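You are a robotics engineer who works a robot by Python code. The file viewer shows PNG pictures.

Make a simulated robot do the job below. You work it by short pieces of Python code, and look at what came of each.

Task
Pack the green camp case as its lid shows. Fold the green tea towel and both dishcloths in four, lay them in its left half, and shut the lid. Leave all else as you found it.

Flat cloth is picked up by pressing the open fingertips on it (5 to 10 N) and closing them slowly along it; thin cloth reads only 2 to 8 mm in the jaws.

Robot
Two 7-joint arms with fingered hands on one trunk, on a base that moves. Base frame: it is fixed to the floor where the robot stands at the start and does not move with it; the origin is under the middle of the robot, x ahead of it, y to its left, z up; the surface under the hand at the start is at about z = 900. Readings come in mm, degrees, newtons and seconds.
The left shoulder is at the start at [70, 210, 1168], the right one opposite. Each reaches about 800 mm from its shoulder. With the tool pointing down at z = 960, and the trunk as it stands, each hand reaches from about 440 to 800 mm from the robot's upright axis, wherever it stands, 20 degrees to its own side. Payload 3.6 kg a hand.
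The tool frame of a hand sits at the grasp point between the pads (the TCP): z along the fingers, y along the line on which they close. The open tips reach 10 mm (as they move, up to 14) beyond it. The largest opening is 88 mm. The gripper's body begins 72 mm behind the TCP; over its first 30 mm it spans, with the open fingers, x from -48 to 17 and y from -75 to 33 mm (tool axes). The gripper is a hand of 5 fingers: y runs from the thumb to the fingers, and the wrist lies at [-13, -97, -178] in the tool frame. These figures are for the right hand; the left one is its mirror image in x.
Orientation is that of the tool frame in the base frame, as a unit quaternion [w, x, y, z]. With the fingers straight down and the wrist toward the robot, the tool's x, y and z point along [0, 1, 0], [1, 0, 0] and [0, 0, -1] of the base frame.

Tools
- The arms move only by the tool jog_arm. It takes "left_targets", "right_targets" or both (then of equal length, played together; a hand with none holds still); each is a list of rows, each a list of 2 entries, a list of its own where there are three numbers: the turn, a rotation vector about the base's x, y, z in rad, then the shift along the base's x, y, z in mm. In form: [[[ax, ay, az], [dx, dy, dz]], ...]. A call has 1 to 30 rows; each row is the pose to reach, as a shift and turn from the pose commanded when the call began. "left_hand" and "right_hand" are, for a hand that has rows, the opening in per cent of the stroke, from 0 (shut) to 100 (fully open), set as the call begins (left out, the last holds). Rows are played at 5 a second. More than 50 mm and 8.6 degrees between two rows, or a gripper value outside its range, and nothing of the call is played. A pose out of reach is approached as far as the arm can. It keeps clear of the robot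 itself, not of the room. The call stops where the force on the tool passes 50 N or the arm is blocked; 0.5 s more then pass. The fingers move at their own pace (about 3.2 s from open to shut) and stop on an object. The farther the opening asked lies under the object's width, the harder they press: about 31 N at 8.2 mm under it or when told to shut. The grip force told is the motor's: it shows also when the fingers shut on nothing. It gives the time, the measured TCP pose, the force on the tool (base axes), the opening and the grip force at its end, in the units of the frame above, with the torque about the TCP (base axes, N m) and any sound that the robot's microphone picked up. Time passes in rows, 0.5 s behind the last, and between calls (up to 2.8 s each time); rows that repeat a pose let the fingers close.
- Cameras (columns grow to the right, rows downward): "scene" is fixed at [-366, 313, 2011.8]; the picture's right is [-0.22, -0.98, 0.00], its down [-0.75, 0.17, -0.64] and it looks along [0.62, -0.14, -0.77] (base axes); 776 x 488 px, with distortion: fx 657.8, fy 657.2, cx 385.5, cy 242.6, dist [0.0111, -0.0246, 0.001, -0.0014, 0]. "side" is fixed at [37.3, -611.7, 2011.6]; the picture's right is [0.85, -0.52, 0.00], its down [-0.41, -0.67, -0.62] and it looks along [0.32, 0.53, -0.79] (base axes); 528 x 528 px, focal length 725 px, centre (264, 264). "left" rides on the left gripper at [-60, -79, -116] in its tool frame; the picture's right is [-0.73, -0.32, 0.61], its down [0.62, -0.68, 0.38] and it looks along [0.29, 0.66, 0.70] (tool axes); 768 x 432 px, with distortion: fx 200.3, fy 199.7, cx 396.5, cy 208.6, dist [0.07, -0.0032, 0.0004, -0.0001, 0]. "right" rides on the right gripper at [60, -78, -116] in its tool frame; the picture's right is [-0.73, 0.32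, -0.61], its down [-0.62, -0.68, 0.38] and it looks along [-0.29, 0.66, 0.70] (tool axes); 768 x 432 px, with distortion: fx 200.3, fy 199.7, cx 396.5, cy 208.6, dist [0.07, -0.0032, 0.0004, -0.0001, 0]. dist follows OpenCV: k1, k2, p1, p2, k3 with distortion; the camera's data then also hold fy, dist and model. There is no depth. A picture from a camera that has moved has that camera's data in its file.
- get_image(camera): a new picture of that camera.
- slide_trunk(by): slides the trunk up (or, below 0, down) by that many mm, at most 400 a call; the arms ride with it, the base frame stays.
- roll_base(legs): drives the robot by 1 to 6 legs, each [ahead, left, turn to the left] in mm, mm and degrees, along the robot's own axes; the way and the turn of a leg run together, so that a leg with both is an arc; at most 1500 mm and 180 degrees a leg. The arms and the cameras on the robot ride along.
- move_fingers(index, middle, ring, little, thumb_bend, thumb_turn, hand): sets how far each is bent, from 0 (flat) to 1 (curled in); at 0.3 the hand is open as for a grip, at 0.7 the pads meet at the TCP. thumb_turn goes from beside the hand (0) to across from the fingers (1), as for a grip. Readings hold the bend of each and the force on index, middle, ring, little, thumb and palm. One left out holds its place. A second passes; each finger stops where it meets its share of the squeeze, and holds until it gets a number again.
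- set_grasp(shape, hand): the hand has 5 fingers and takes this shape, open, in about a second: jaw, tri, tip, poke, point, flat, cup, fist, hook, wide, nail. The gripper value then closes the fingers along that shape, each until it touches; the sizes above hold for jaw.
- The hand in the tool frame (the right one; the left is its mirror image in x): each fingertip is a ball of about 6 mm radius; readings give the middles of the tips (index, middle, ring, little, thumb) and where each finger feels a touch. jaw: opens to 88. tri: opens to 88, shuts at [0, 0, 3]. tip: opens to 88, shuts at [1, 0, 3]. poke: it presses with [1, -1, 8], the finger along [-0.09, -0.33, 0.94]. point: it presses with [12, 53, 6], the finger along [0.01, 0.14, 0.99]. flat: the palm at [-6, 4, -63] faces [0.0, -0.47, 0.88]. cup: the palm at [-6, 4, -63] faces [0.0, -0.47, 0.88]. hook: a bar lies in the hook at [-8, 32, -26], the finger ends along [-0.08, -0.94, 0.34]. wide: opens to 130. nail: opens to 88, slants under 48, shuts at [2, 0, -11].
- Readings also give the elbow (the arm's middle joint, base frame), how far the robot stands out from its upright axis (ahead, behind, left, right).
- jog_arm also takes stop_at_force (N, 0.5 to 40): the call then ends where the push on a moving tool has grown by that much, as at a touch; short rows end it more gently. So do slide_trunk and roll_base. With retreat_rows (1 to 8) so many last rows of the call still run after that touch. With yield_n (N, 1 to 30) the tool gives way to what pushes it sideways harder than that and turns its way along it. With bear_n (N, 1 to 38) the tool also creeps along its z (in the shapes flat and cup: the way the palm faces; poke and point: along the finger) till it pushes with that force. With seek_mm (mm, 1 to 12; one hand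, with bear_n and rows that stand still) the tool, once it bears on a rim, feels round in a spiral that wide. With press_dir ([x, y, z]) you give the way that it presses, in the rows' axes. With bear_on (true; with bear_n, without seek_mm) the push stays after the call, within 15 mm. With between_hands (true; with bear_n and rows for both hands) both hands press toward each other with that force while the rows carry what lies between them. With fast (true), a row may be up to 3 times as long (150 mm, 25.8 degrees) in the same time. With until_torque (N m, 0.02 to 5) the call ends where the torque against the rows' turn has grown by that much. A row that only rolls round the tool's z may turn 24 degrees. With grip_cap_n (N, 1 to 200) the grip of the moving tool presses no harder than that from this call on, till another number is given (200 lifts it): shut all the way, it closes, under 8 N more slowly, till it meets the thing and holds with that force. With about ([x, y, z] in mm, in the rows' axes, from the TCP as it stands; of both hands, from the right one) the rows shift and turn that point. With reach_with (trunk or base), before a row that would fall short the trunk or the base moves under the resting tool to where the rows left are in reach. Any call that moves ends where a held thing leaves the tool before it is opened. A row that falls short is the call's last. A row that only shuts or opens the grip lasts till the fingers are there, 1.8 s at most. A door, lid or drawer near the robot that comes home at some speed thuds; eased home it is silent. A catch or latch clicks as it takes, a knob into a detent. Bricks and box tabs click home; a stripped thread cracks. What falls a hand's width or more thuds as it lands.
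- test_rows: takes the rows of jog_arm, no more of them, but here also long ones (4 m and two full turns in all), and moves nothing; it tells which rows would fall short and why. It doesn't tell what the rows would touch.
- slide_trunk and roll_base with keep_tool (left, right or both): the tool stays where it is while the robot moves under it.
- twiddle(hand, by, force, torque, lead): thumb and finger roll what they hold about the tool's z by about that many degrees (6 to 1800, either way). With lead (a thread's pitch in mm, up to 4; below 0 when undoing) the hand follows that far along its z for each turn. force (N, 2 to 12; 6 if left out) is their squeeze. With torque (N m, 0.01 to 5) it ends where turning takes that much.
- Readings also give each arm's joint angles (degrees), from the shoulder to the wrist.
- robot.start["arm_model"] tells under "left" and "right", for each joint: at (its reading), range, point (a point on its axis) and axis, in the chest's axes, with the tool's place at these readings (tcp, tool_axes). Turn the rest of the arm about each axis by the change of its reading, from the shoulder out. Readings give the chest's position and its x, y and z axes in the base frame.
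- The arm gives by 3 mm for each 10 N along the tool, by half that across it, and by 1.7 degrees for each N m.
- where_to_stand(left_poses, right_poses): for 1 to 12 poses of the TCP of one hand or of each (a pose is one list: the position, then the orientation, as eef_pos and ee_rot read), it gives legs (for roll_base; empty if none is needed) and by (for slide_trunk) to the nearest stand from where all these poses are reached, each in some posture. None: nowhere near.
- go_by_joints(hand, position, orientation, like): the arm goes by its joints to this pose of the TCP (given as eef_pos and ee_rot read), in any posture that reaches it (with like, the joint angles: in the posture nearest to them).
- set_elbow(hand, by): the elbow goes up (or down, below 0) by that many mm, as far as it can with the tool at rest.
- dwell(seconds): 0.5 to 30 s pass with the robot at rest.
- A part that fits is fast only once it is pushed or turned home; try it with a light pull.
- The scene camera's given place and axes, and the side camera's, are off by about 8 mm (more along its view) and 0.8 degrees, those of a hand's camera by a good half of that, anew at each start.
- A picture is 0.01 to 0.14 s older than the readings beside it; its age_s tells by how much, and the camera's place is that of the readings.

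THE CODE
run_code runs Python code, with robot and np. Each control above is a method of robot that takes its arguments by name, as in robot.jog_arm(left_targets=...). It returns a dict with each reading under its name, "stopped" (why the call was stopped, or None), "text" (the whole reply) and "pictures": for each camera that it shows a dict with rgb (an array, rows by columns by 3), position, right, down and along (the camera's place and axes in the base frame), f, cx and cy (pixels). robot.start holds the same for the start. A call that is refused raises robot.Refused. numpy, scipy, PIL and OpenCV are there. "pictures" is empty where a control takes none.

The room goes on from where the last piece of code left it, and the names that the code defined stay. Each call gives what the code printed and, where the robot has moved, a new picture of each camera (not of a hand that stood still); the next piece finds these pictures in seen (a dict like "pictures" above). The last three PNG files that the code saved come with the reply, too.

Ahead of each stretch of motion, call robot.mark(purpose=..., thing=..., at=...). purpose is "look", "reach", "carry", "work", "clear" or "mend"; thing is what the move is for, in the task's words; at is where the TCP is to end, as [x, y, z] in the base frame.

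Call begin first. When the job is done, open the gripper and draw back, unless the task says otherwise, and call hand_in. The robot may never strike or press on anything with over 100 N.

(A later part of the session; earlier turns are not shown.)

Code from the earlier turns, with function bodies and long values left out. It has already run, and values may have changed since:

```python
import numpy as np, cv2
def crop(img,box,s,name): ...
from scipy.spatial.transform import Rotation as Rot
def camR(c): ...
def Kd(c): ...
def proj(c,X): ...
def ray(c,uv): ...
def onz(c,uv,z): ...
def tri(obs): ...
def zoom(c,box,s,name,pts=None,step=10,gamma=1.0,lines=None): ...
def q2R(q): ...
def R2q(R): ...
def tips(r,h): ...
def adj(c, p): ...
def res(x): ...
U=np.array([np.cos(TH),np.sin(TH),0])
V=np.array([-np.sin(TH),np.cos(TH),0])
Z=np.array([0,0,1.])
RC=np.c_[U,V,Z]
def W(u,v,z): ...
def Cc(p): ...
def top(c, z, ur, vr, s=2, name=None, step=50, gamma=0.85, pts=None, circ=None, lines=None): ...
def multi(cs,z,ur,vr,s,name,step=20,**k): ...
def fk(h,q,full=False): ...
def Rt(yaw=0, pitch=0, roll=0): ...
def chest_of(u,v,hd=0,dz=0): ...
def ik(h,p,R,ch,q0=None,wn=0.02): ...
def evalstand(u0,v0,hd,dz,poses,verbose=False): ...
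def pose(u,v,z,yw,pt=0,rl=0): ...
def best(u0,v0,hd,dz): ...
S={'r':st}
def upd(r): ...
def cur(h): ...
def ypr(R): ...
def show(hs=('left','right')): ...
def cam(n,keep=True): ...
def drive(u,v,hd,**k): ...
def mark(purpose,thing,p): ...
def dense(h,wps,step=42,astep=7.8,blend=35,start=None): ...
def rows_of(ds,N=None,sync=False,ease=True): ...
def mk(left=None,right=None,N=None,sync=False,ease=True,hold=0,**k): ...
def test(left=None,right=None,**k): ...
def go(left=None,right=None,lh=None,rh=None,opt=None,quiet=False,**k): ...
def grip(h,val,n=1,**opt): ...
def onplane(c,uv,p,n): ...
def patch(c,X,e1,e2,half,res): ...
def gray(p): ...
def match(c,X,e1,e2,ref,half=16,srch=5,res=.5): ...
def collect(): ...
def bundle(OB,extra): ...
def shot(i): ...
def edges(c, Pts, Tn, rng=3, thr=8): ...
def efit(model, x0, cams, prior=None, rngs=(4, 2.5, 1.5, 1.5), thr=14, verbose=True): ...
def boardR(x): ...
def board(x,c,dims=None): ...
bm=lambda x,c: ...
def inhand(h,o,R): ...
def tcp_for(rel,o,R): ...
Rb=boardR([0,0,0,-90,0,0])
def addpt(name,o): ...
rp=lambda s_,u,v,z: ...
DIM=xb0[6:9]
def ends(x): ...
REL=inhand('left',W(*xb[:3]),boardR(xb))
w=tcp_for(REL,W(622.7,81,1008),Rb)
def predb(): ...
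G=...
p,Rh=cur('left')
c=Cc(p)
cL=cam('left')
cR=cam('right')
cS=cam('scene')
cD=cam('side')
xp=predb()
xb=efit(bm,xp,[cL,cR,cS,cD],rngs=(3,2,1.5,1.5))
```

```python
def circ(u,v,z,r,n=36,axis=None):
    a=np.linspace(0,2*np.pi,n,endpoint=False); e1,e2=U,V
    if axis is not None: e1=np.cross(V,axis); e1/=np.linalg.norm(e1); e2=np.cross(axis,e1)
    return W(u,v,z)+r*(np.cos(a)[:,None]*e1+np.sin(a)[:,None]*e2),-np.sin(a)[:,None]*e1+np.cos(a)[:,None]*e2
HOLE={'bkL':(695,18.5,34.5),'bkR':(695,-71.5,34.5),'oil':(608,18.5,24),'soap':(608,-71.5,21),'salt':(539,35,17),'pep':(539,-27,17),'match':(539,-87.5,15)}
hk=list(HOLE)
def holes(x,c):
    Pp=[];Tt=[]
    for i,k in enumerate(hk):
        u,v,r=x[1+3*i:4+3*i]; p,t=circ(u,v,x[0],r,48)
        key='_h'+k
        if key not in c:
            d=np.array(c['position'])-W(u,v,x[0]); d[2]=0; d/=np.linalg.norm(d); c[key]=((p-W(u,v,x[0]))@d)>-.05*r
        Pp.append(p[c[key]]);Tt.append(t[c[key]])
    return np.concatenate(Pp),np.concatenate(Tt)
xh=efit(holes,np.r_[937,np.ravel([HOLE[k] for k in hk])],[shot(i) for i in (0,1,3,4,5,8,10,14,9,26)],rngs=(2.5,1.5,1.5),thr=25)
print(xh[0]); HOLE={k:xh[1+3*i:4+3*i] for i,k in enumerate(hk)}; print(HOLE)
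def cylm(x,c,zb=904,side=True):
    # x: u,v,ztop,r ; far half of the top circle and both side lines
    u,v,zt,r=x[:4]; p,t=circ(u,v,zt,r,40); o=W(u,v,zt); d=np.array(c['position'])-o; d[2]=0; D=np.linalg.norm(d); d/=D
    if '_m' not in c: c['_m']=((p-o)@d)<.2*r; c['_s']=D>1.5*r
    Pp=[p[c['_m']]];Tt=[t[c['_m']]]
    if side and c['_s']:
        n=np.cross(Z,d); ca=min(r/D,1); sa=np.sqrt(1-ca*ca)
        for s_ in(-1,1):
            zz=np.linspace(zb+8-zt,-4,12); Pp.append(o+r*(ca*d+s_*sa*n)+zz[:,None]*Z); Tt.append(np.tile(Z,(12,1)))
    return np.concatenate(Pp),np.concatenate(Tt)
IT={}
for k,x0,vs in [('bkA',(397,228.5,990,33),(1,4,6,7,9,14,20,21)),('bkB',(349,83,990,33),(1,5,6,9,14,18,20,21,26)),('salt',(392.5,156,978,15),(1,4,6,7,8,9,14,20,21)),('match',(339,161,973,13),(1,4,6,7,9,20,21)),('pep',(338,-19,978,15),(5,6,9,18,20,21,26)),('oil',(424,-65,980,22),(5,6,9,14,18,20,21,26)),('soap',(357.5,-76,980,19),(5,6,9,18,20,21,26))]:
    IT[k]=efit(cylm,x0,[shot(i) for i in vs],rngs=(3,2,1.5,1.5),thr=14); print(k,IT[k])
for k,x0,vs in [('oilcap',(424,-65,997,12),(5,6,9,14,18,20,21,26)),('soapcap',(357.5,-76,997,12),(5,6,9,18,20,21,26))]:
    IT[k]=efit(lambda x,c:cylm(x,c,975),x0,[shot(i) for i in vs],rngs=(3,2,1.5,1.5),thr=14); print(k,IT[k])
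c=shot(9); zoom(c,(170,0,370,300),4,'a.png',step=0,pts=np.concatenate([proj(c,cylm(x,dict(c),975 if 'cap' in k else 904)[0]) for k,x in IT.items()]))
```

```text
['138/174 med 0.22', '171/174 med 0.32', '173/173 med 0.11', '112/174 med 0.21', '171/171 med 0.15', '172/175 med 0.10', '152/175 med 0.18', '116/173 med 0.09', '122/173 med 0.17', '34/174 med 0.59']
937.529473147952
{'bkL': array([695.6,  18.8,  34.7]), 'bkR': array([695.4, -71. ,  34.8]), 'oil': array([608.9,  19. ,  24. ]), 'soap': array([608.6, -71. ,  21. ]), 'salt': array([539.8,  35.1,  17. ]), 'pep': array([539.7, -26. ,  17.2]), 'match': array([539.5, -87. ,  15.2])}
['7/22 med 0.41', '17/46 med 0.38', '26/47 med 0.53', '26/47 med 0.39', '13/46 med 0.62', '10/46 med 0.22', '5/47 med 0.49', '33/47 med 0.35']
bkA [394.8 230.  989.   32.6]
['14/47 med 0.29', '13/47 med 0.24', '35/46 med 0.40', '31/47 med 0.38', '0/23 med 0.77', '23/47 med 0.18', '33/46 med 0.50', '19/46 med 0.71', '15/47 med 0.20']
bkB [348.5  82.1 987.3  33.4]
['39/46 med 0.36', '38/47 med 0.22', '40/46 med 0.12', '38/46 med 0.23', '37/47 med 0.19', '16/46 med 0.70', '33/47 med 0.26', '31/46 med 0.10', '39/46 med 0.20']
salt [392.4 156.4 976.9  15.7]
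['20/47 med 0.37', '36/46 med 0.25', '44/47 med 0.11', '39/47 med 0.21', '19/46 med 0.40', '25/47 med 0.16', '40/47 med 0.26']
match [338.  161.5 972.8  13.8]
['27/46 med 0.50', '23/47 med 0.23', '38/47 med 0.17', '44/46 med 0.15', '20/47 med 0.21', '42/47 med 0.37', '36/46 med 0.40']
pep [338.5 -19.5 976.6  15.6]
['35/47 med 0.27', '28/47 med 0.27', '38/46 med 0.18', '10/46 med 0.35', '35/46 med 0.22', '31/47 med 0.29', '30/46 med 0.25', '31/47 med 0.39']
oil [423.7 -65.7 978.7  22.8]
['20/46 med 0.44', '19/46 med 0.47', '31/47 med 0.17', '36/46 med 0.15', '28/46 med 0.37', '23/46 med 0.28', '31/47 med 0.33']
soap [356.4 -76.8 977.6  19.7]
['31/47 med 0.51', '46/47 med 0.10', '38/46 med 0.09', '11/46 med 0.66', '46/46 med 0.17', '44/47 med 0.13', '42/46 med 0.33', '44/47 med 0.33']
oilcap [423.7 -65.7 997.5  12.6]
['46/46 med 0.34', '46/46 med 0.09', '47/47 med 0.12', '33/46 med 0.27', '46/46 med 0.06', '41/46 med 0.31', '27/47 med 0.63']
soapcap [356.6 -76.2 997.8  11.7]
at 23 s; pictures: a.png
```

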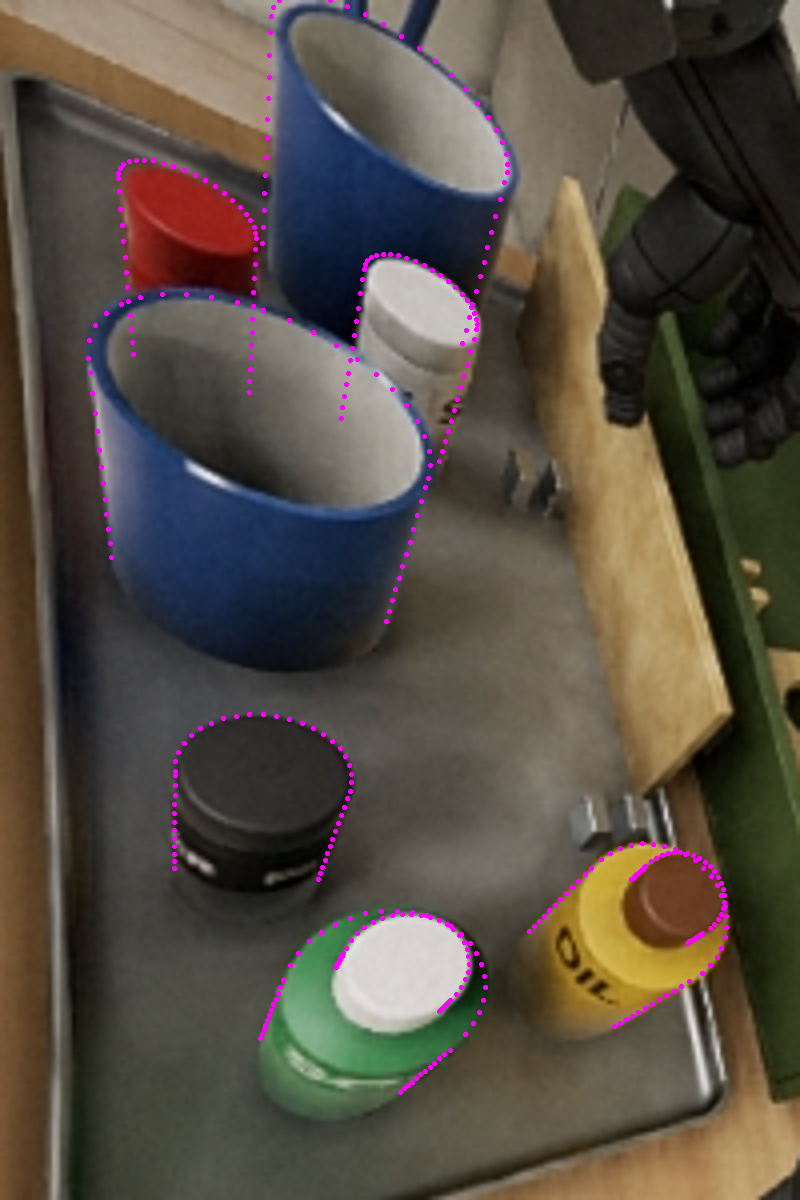

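```python
mark('clear','divider',(600,100,1050))
r=upd(robot.set_grasp(shape='tri',hand='left')); show(['left']); print(r['left_fingertips'],r['left_bend'])
mark('reach','oil',(423.7,-65.7,968))
r=upd(robot.set_grasp(shape='tri',hand='right')); show(['right']); print(r['right_fingertips'],r['right_bend'])
cL=cam('left'); cR=cam('right')
```

```text
t 23.6 stopped None base [-23.9  59.2] -6.9 chest z 1241.8 []
  left [610.2  78.  974.4] [-101.3    4.9   -0.1] F [-0.3 -0.6  0.2] T [0.11, -0.06, -0.01] open 83.5 grip 0.1 ff [0.0, 0.0, 0.1, 0.0, 0.0, 0.0] q [81.0, 19.0, -91.0, 40.0, 130.0, -72.0, -84.0] elb [ 373.  295. 1193.]
[[-8.1, 47.0, 3.1], [7.2, 46.2, 5.4], [20.2, -6.2, -44.1], [28.9, -8.1, -49.6], [-0.1, -46.4, 1.7]] [0.32, 0.33, 0.93, 0.95, 0.18, 1.0]
t 24.5 stopped None base [-23.8  59.3] -6.9 chest z 1241.8 []
  right [ 418.4 -110.9 1086.3] [45.   0.1  0.1] F [-0.5 -0.5  0.2] T [0.05, -0.05, 0.0] open 86.6 grip 0.0 ff [0.1, 0.0, 0.0, 0.0, 0.0, 0.0] q [123.0, 52.0, -125.0, 123.0, 92.0, -37.0, 18.0] elb [ 176. -406. 1343.]
[[7.0, 49.4, 1.8], [-7.2, 50.1, 2.9], [-21.0, -5.9, -43.0], [-30.9, -7.9, -47.2], [-0.5, -50.0, 0.9]] [0.31, 0.3, 0.93, 0.92, 0.3, 0.97]
at 24 s; pictures: scene, left, side
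```

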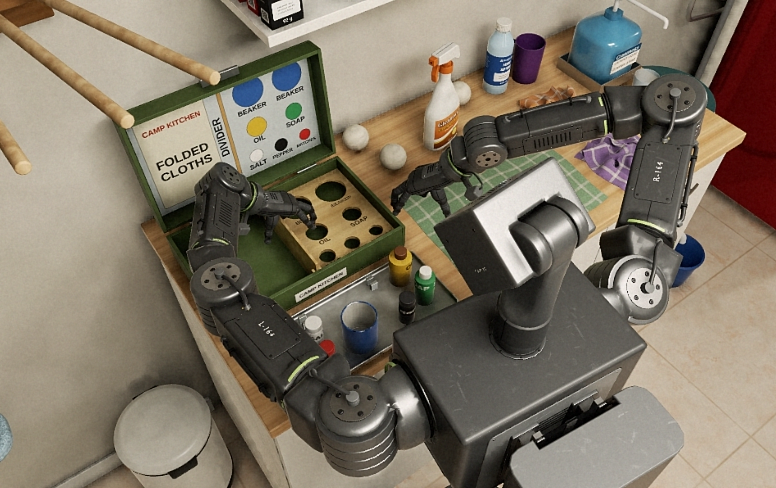

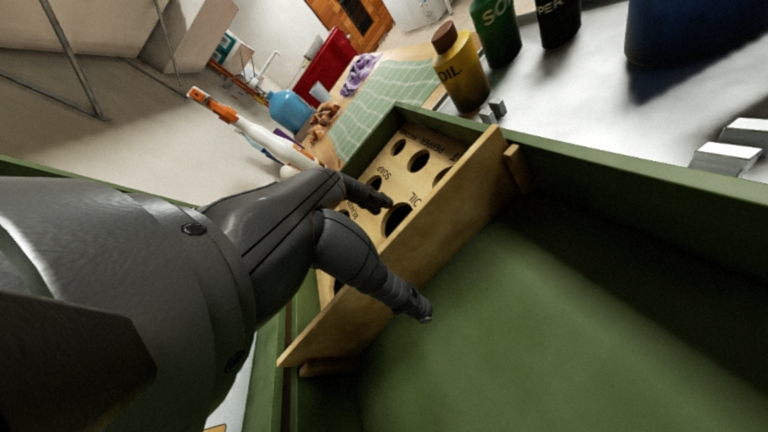

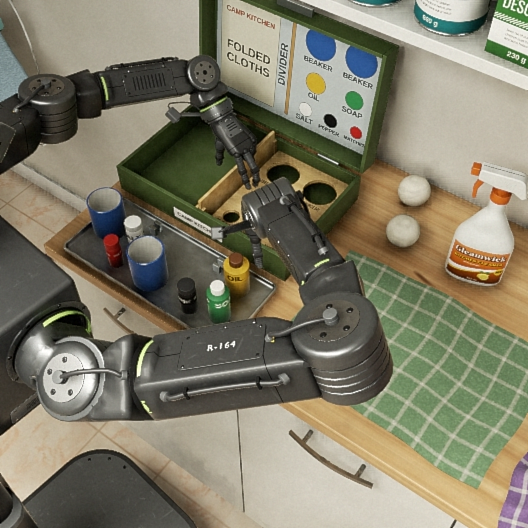

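```python
def gp(h,u,v,z,yaw,dx=1.0,dy=0):
    # TCP pose that puts the axis (u,v) between thumb, index and middle
    R=Rt(yaw); o=W(u,v,z)-R@np.array([dx if h=='left' else -dx,dy,0]); return (*Cc(o),yaw)
mark('reach','beaker and oil',(423.7,-65.7,971))
r=go(left=[(610,80,1035,-98,4,0),gp('left',396,229,1050,-50),gp('left',396,229,1020,-45)+({'step':25},)],right=[gp('right',423.7,-65.7,1050,45),gp('right',423.7,-65.7,1018,45)+({'step':25},)],rh=70,lh=100)
cL=cam('left'); cR=cam('right'); cS=cam('scene'); cD=cam('side')
print(S['r']['left_fingertips'],S['r']['right_fingertips'])
def rimm(x,c): return circ(*x[:4],40)
for k,vs,x0 in [('bkA',[cL,cS]+[shot(i) for i in (1,4,6,7,9,14)],(396.5,229,989,30.5)),('bkB',[cR,cL]+[shot(i) for i in (5,6,9,14,20,21)],(348.5,82.5,989,30.5))]:
    x=efit(rimm,x0,vs,rngs=(2,1.5,1.5),thr=40); print(k,x); IT[k]=np.r_[x[:3],33]
print(efit(lambda x,c:cylm(x,c,975),IT['oilcap'],[cR,cL,cS],prior=lambda y:np.array([y[2]-997.5,y[3]-12.6])/.3))
zoom(cL,(330,120,640,400),4,'a.png',step=0,pts=np.r_[proj(cL,circ(*IT['bkA'])[0]),proj(cL,tips(S['r'],'left'))])
zoom(cR,(240,120,500,400),4,'b.png',step=0,pts=np.r_[proj(cR,cylm(IT['oil'],dict(cR))[0]),proj(cR,cylm(IT['oilcap'],dict(cR),975)[0])])
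```

```text
t 27.3 stopped None base [-23.8  59.3] -6.9 chest z 1241.4 []
  left [ 394.5  229.3 1020.7] [-45.    0.3  -0.2] F [0.  0.1 0.5] T [0.04, 0.01, -0.01] open 82.3 grip 0.0 ff [0.0, 0.1, 0.1, 0.0, 0.0, 0.0] q [99.0, 83.0, -109.0, 138.0, 69.0, -47.0, 24.0] elb [ 173.  549. 1242.]
  right [ 423.1  -64.2 1018.5] [45.1 -0.   0.1] F [-0.4 -0.5  0.4] T [0.03, -0.03, 0.01] open 62.4 grip 0.0 ff [0.1, 0.1, 0.0, 0.0, 0.1, 0.0] q [113.0, 41.0, -126.0, 121.0, 70.0, -31.0, 39.0] elb [ 229. -371. 1323.]
[[-7.0, 45.8, 3.4], [7.4, 50.2, 2.3], [21.7, -6.4, -45.9], [30.1, -7.6, -51.6], [-0.5, -49.7, 1.9]] [[6.1, 37.1, 2.8], [-6.9, 35.3, 3.1], [-20.9, -5.6, -46.0], [-30.5, -6.4, -52.2], [0.6, -37.0, 2.0]]
['10/40 med 0.44', '14/40 med 0.20', '21/40 med 0.19', '21/40 med 0.24', '22/40 med 0.36', '22/40 med 0.18', '21/40 med 0.19', '7/40 med 0.90']
bkA [396.8 229.5 987.8  31.2]
['30/40 med 0.10', '10/40 med 0.22', '7/40 med 0.63', '15/40 med 0.17', '28/40 med 0.12', '5/40 med 0.57', '14/40 med 0.20', '24/40 med 0.25']
bkB [349.1  83.3 988.1  30.9]
['41/47 med 0.16', '46/46 med 0.13', '39/47 med 0.12']
[423.8 -65.6 997.7  12.6]
at 27 s; pictures: scene, right, left, side, a.png, b.png
```

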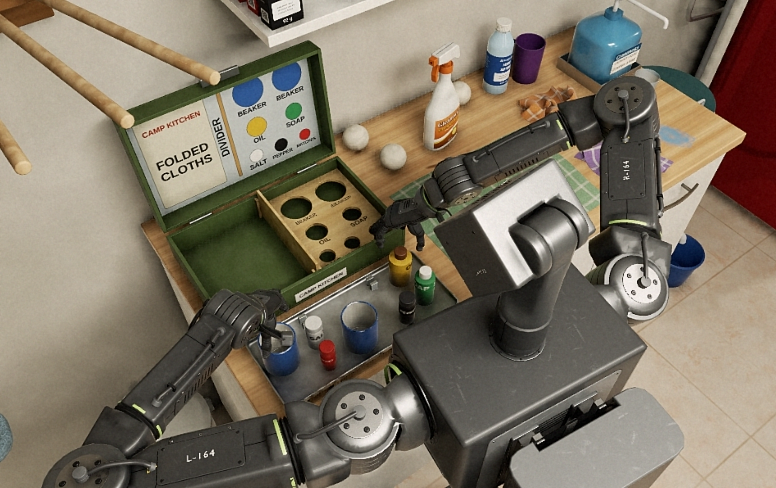

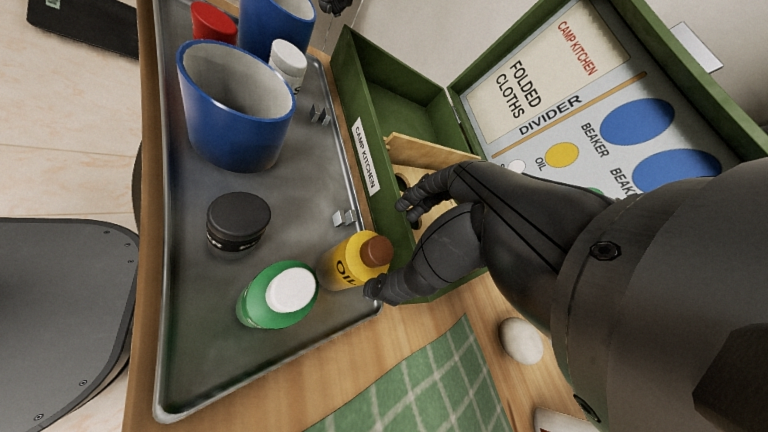

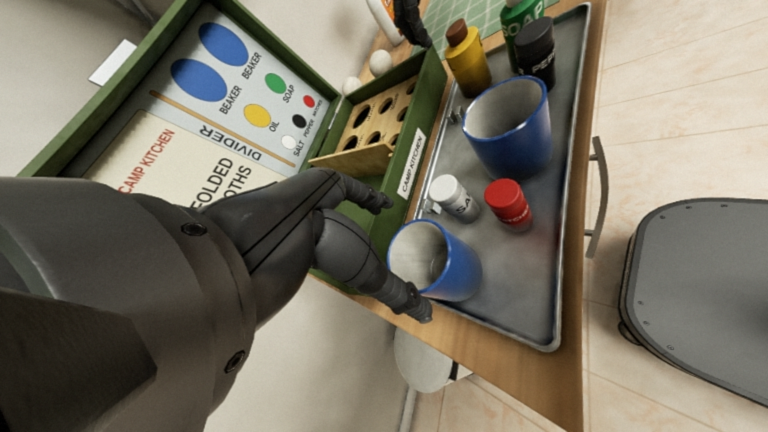

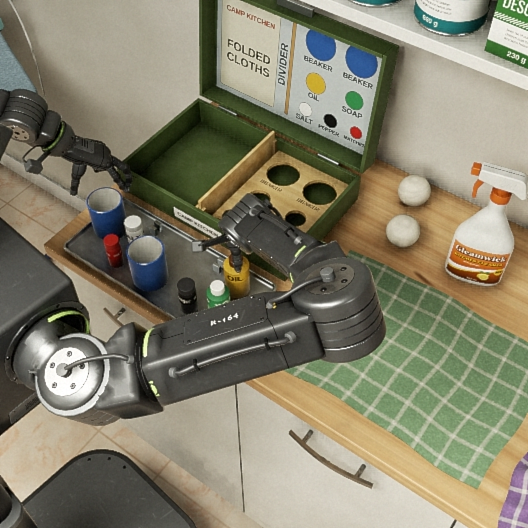

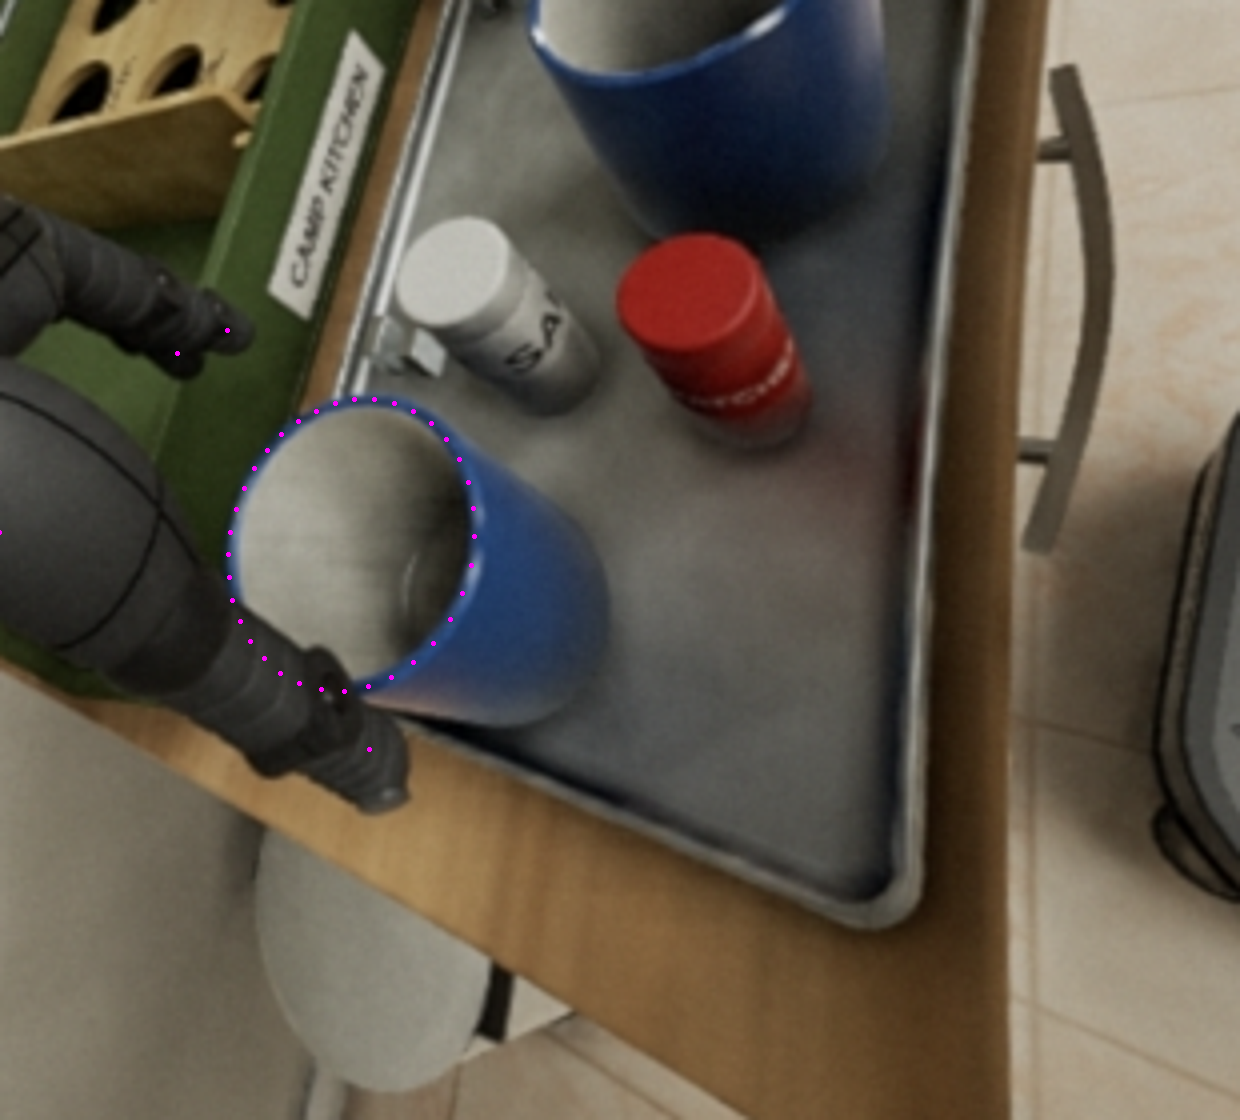

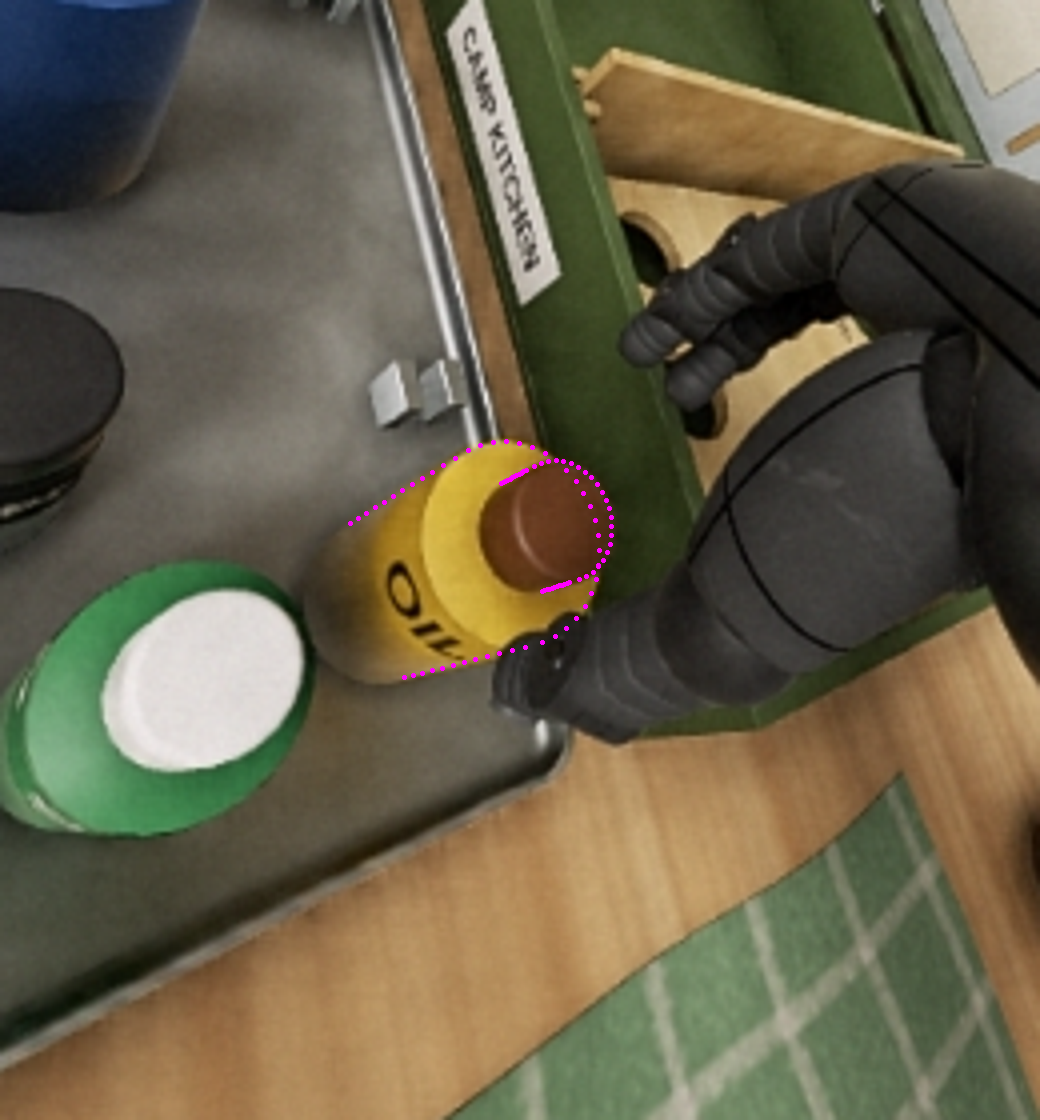

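```python
r=go(left=[gp('left',396.3,229,976,-45,0)],right=[gp('right',423.7,-65.7,970.5,45,0)],step=16)
r=upd(robot.jog_arm(left_targets=[[[0,0,0],[0,0,0]]]*2,right_targets=[[[0,0,0],[0,0,0]]]*2,left_hand=0,right_hand=0,grip_cap_n=16)); show()
print(S['r']['left_fingertips'],S['r']['right_fingertips'])
cL=cam('left'); cR=cam('right')
zoom(cL,(330,120,640,400),4,'a.png',step=0,pts=np.r_[proj(cL,circ(*IT['bkA'])[0])])
zoom(cR,(240,120,500,400),4,'b.png',step=0,pts=np.r_[proj(cR,cylm(IT['oil'],dict(cR))[0]),proj(cR,cylm(IT['oilcap'],dict(cR),975)[0])])
```

```text
t 29.7 stopped None base [-23.8  59.3] -6.9 chest z 1241.4 []
  left [397.4 227.8 975.2] [-45.    0.1   0.2] F [-0.2  0.1  0.3] T [0.01, -0.01, 0.0] open 82.3 grip 0.1 ff [0.1, 0.1, 0.0, 0.1, 0.1, 0.0] q [92.0, 80.0, -113.0, 135.0, 58.0, -41.0, 28.0] elb [ 186.  545. 1234.]
  right [423.7 -66.7 970.4] [45.1 -0.   0.1] F [ 0.1 -0.3  0.3] T [0.02, 0.04, 0.03] open 62.4 grip 0.1 ff [0.1, 0.0, 0.0, 0.1, 0.1, 0.0] q [105.0, 41.0, -126.0, 119.0, 59.0, -30.0, 43.0] elb [ 239. -371. 1287.]
t 31.9 stopped None base [-23.8  59.3] -6.9 chest z 1241.8 []
  left [397.6 227.9 975.5] [-45.    0.1   0.2] F [-0.3  0.2  1.1] T [0.02, -0.03, 0.01] open 71.0 grip 15.9 ff [4.6, 9.0, 0.0, 0.1, 14.2, 0.0] q [96.0, 80.0, -116.0, 135.0, 58.0, -41.0, 29.0] elb [ 187.  544. 1237.]
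  right [423.7 -66.3 969.6] [45.  -0.   0.1] F [ 0.2 -0.3  0.4] T [0.01, 0.04, 0.03] open 35.9 grip 16.0 ff [7.9, 8.0, 0.0, 0.0, 15.9, 0.0] q [104.0, 41.0, -126.0, 119.0, 59.0, -30.0, 44.0] elb [ 240. -372. 1287.]
[[-6.3, 37.7, 4.6], [8.4, 35.9, 2.5], [21.4, -5.8, -51.4], [30.2, -7.2, -56.3], [-1.0, -38.4, 4.0]] [[8.4, 23.1, 3.1], [-8.0, 24.1, 3.0], [-21.4, -5.3, -51.9], [-29.9, -7.1, -56.8], [-0.3, -28.0, 3.2]]
at 32 s; pictures: scene, right, left, side, a.png, b.png
```

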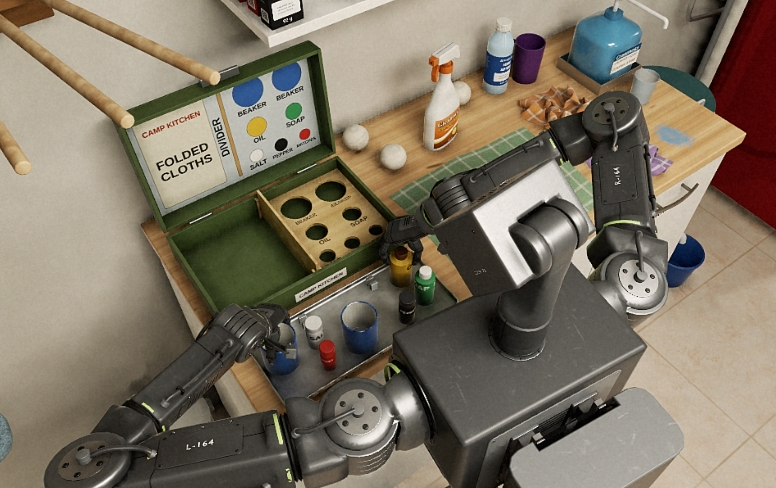

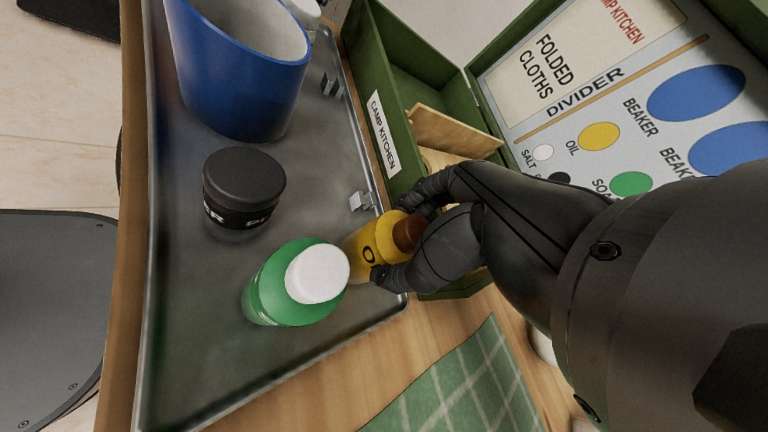

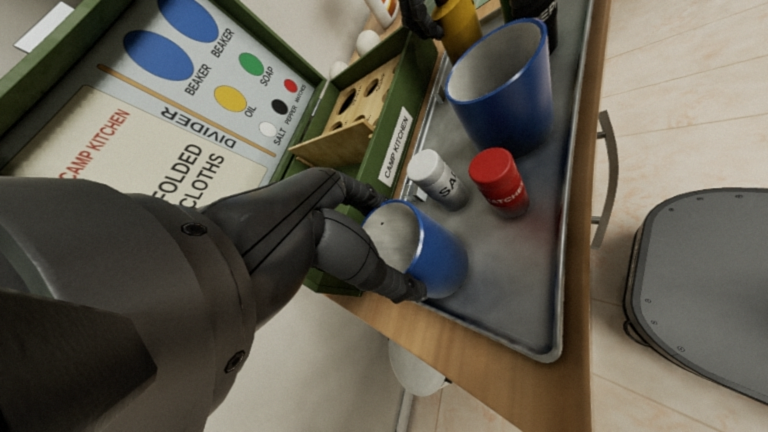

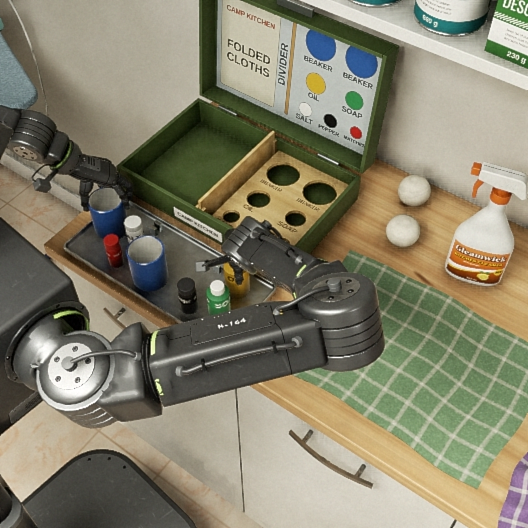

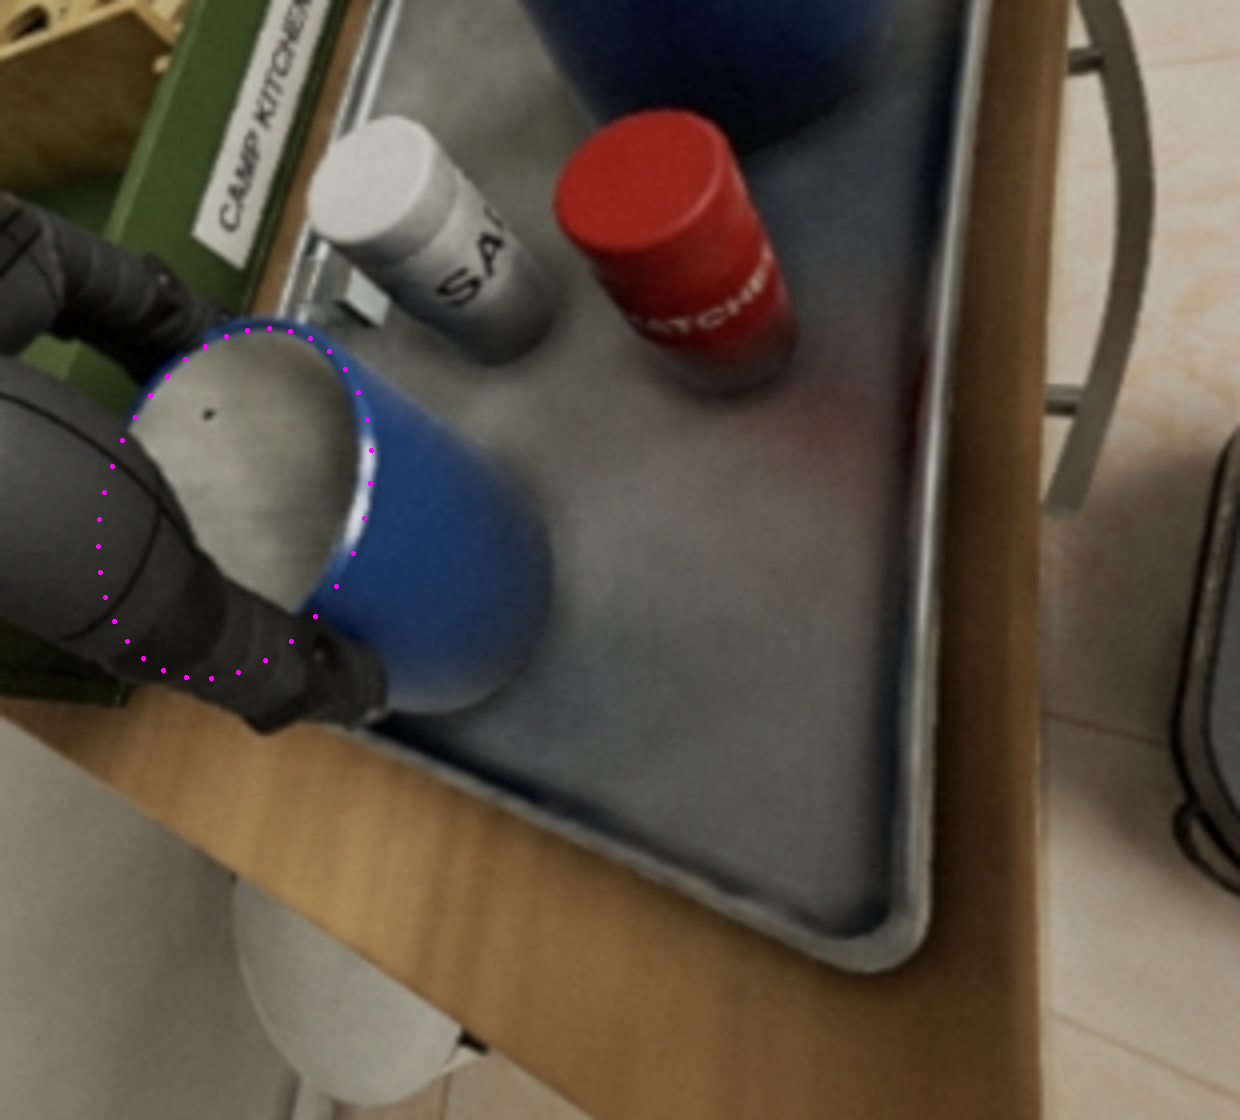

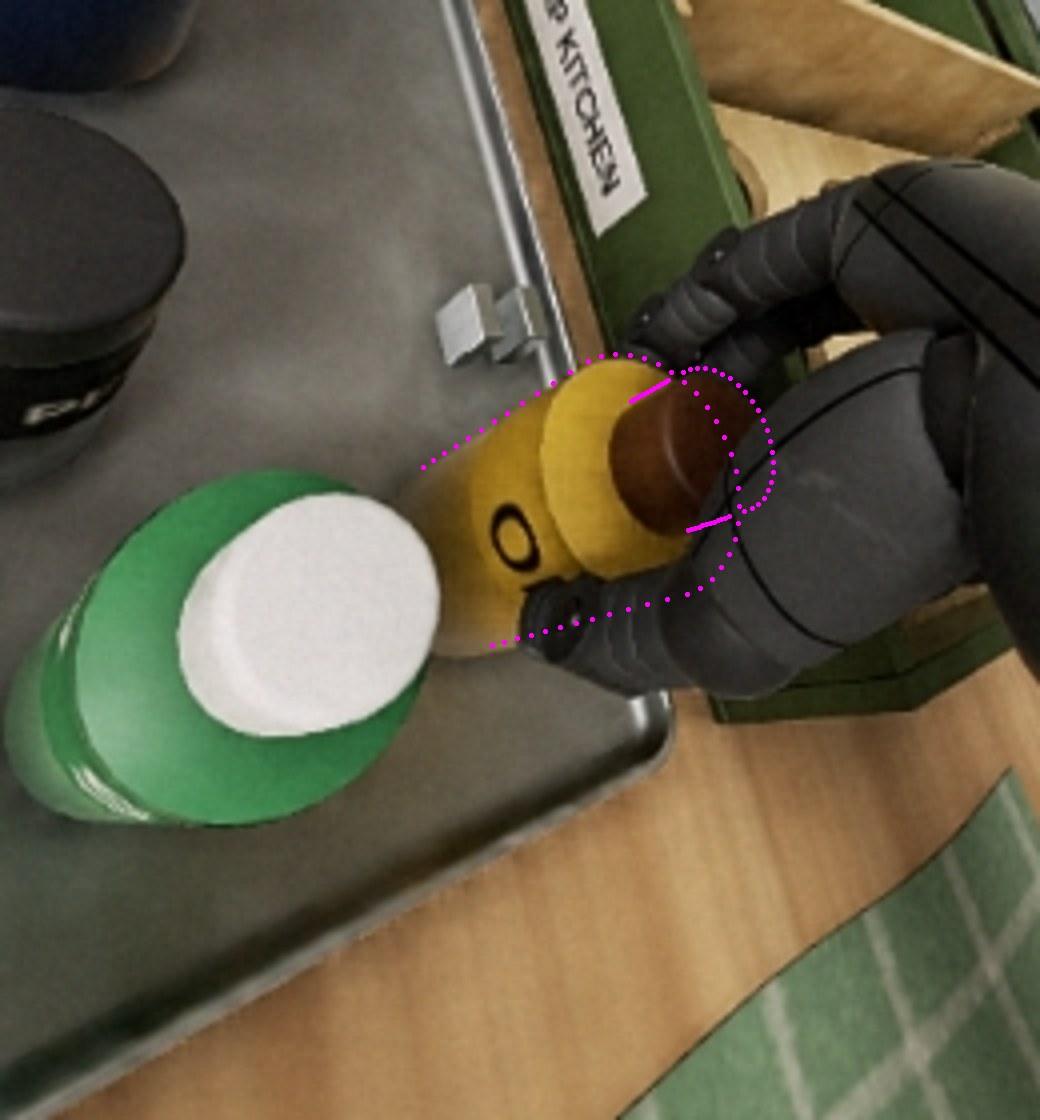

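```python
DIMS={'oil':(22.4,75.5),'soap':(19.5,74.5),'salt':(15.4,73.5),'pep':(15.4,73.5),'match':(13.5,69.5),'bk':(33,85)}
HELD={}
def hold(h,k,kind,u,v):
    p,R=cur(h); HELD[h]=dict(kind=kind,b=R.T@(W(u,v,903)-p),a=R.T@Z)
def pred(h):
    p,R=cur(h); H=HELD[h]; a=Cc(R@H['a']); return np.r_[Cc(p+R@H['b']),np.degrees(a[0]/a[2]),np.degrees(a[1]/a[2])]
def axis_of(x): a=W(np.radians(x[3]),np.radians(x[4]),1); return a/np.linalg.norm(a)
def heldm(kind):
    r,Hh=DIMS[kind]
    def m(x,c):
        o=W(*x[:3]); a=axis_of(x); d=np.array(c['position'])-o; d=d-a*(d@a); D=np.linalg.norm(d); d/=D; n=np.cross(a,d)
        ca=min(r/D,1); sa=np.sqrt(1-ca*ca); th=np.linspace(-1.25,1.25,26)*(np.arccos(ca)/1.45)
        Pp=[o+r*(np.cos(th)[:,None]*d+np.sin(th)[:,None]*n)]; Tt=[-np.sin(th)[:,None]*d+np.cos(th)[:,None]*n]
        for s_ in(-1,1):
            zz=np.linspace(4,Hh-6,16); Pp.append(o+r*(ca*d+s_*sa*n)+zz[:,None]*a); Tt.append(np.tile(a,(16,1)))
        return np.concatenate(Pp),np.concatenate(Tt)
    return m
def fitheld(h,cams,rngs=(5,3,2,1.5),thr=12,x0=None,store=True):
    xp=pred(h); H=HELD[h]; p,R=cur(h); hh=Cc(p)[2]-3-xp[2]; g0=W(*xp[:3])+axis_of(xp)*hh
    pri=lambda y:np.r_[(W(*y[:3])+axis_of(y)*hh-g0)/np.array([.5,.5,.5]),(y[3:]-xp[3:])/6]
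    x=efit(heldm(H['kind']),xp if x0 is None else x0,cams,prior=pri,rngs=rngs,thr=thr)
    print('pred',xp,'fit',x)
    if store: H['b']=R.T@(W(*x[:3])-p); H['a']=R.T@axis_of(x)
    return x
def place_pose(h,u,v,z,yaw=None):
    # TCP pose that holds the item upright with its bottom centre at (u,v,z)
    p,R=cur(h); H=HELD[h]
    if yaw is not None: R=Rt(yaw)
    a=R@H['a']; ax=np.cross(a,Z); R2=Rot.from_rotvec(ax/(np.linalg.norm(ax)+1e-12)*np.arcsin(min(1,np.linalg.norm(ax)))).as_matrix()@R
    return (*Cc(W(u,v,z)-R2@H['b']),R2)
def view(h,c,x,hole,name,s=6,half=75):
    m=proj(c,W(*x[:3])+Z*25)[0].astype(int); Hh,Wd=c['rgb'].shape[:2]
    box=(max(m[0]-half,0),max(m[1]-half,0),min(m[0]+half,Wd),min(m[1]+half,Hh))
    hp=circ(HOLE[hole][0],HOLE[hole][1],937.5,HOLE[hole][2],40)[0]
    zoom(c,box,s,name,step=0,gamma=.7,pts=proj(c,heldm(HELD[h]['kind'])(x,c)[0]),lines=[proj(c,np.r_[hp,hp[:1]])])
hold('left','bkA','bk',396.6,228.6); hold('right','oil','oil',423.5,-66.2)
wr=place_pose('right',*HOLE['oil'][:2],945,20)
mark('carry','oil',wr)
r=go(left=[(397.5,228,1030,-45),(440,220,1075,-48),(540,200,1078,-50)],right=[(423.7,-66,1030,45),(450,-55,1055,42),(wr[0],wr[1],1055,20),wr+({'step':22},)],blend=22)
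cL=cam('left'); cR=cam('right'); cS=cam('scene'); cD=cam('side')
print(S['r']['left_fingertips'],S['r']['right_fingertips'])
x=fitheld('right',[cR,cL,cS]); view('right',cR,x,'oil','a.png'); view('right',cL,x,'oil','b.png',s=10,half=45)
xl=fitheld('left',[cL,cD],store=False); view('left',cL,xl,'bkL','c.png')
```

```text
t 34.5 stopped None base [-23.8  59.3] -6.9 chest z 1240.9 []
  left [ 540.4  200.3 1077.6] [-49.7  -0.2  -0.1] F [-0.5  0.2 -0.9] T [-0.04, -0.06, 0.01] open 71.8 grip 16.0 ff [5.3, 8.4, 0.0, 0.0, 13.6, 0.1] q [105.0, 60.0, -106.0, 104.0, 96.0, -48.0, 1.0] elb [ 275.  487. 1278.]
  right [ 609.2   19.3 1011.8] [19.9  0.1 -0.2] F [-0.2  0.1 -0.8] T [-0.02, 0.01, 0.0] open 35.9 grip 15.2 ff [8.1, 7.9, 0.1, 0.0, 16.0, 0.1] q [101.0, 9.0, -118.0, 72.0, 80.0, -40.0, 48.0] elb [ 319. -220. 1285.]
[[-6.3, 40.4, 4.9], [8.4, 35.9, 2.5], [21.0, -4.6, -54.9], [31.6, -5.4, -59.2], [-0.2, -39.2, 3.0]] [[8.4, 23.1, 3.1], [-8.0, 24.1, 3.0], [-21.2, -5.4, -55.6], [-30.5, -3.9, -59.1], [0.7, -27.7, 3.3]]
['39/58 med 0.17', '38/58 med 0.23', '44/58 med 0.16']
pred [609.3  19.1 945.2  -0.2   0.3] fit [608.1  19.8 947.1   1.2   0.6]
['41/58 med 0.23', '39/58 med 0.35']
pred [ 538.8  201.2 1005.1    0.5   -0.1] fit [ 538.   201.4 1009.3    1.    -1. ]
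at 34 s; pictures: scene, right, left, side, a.png, b.png, c.png
```

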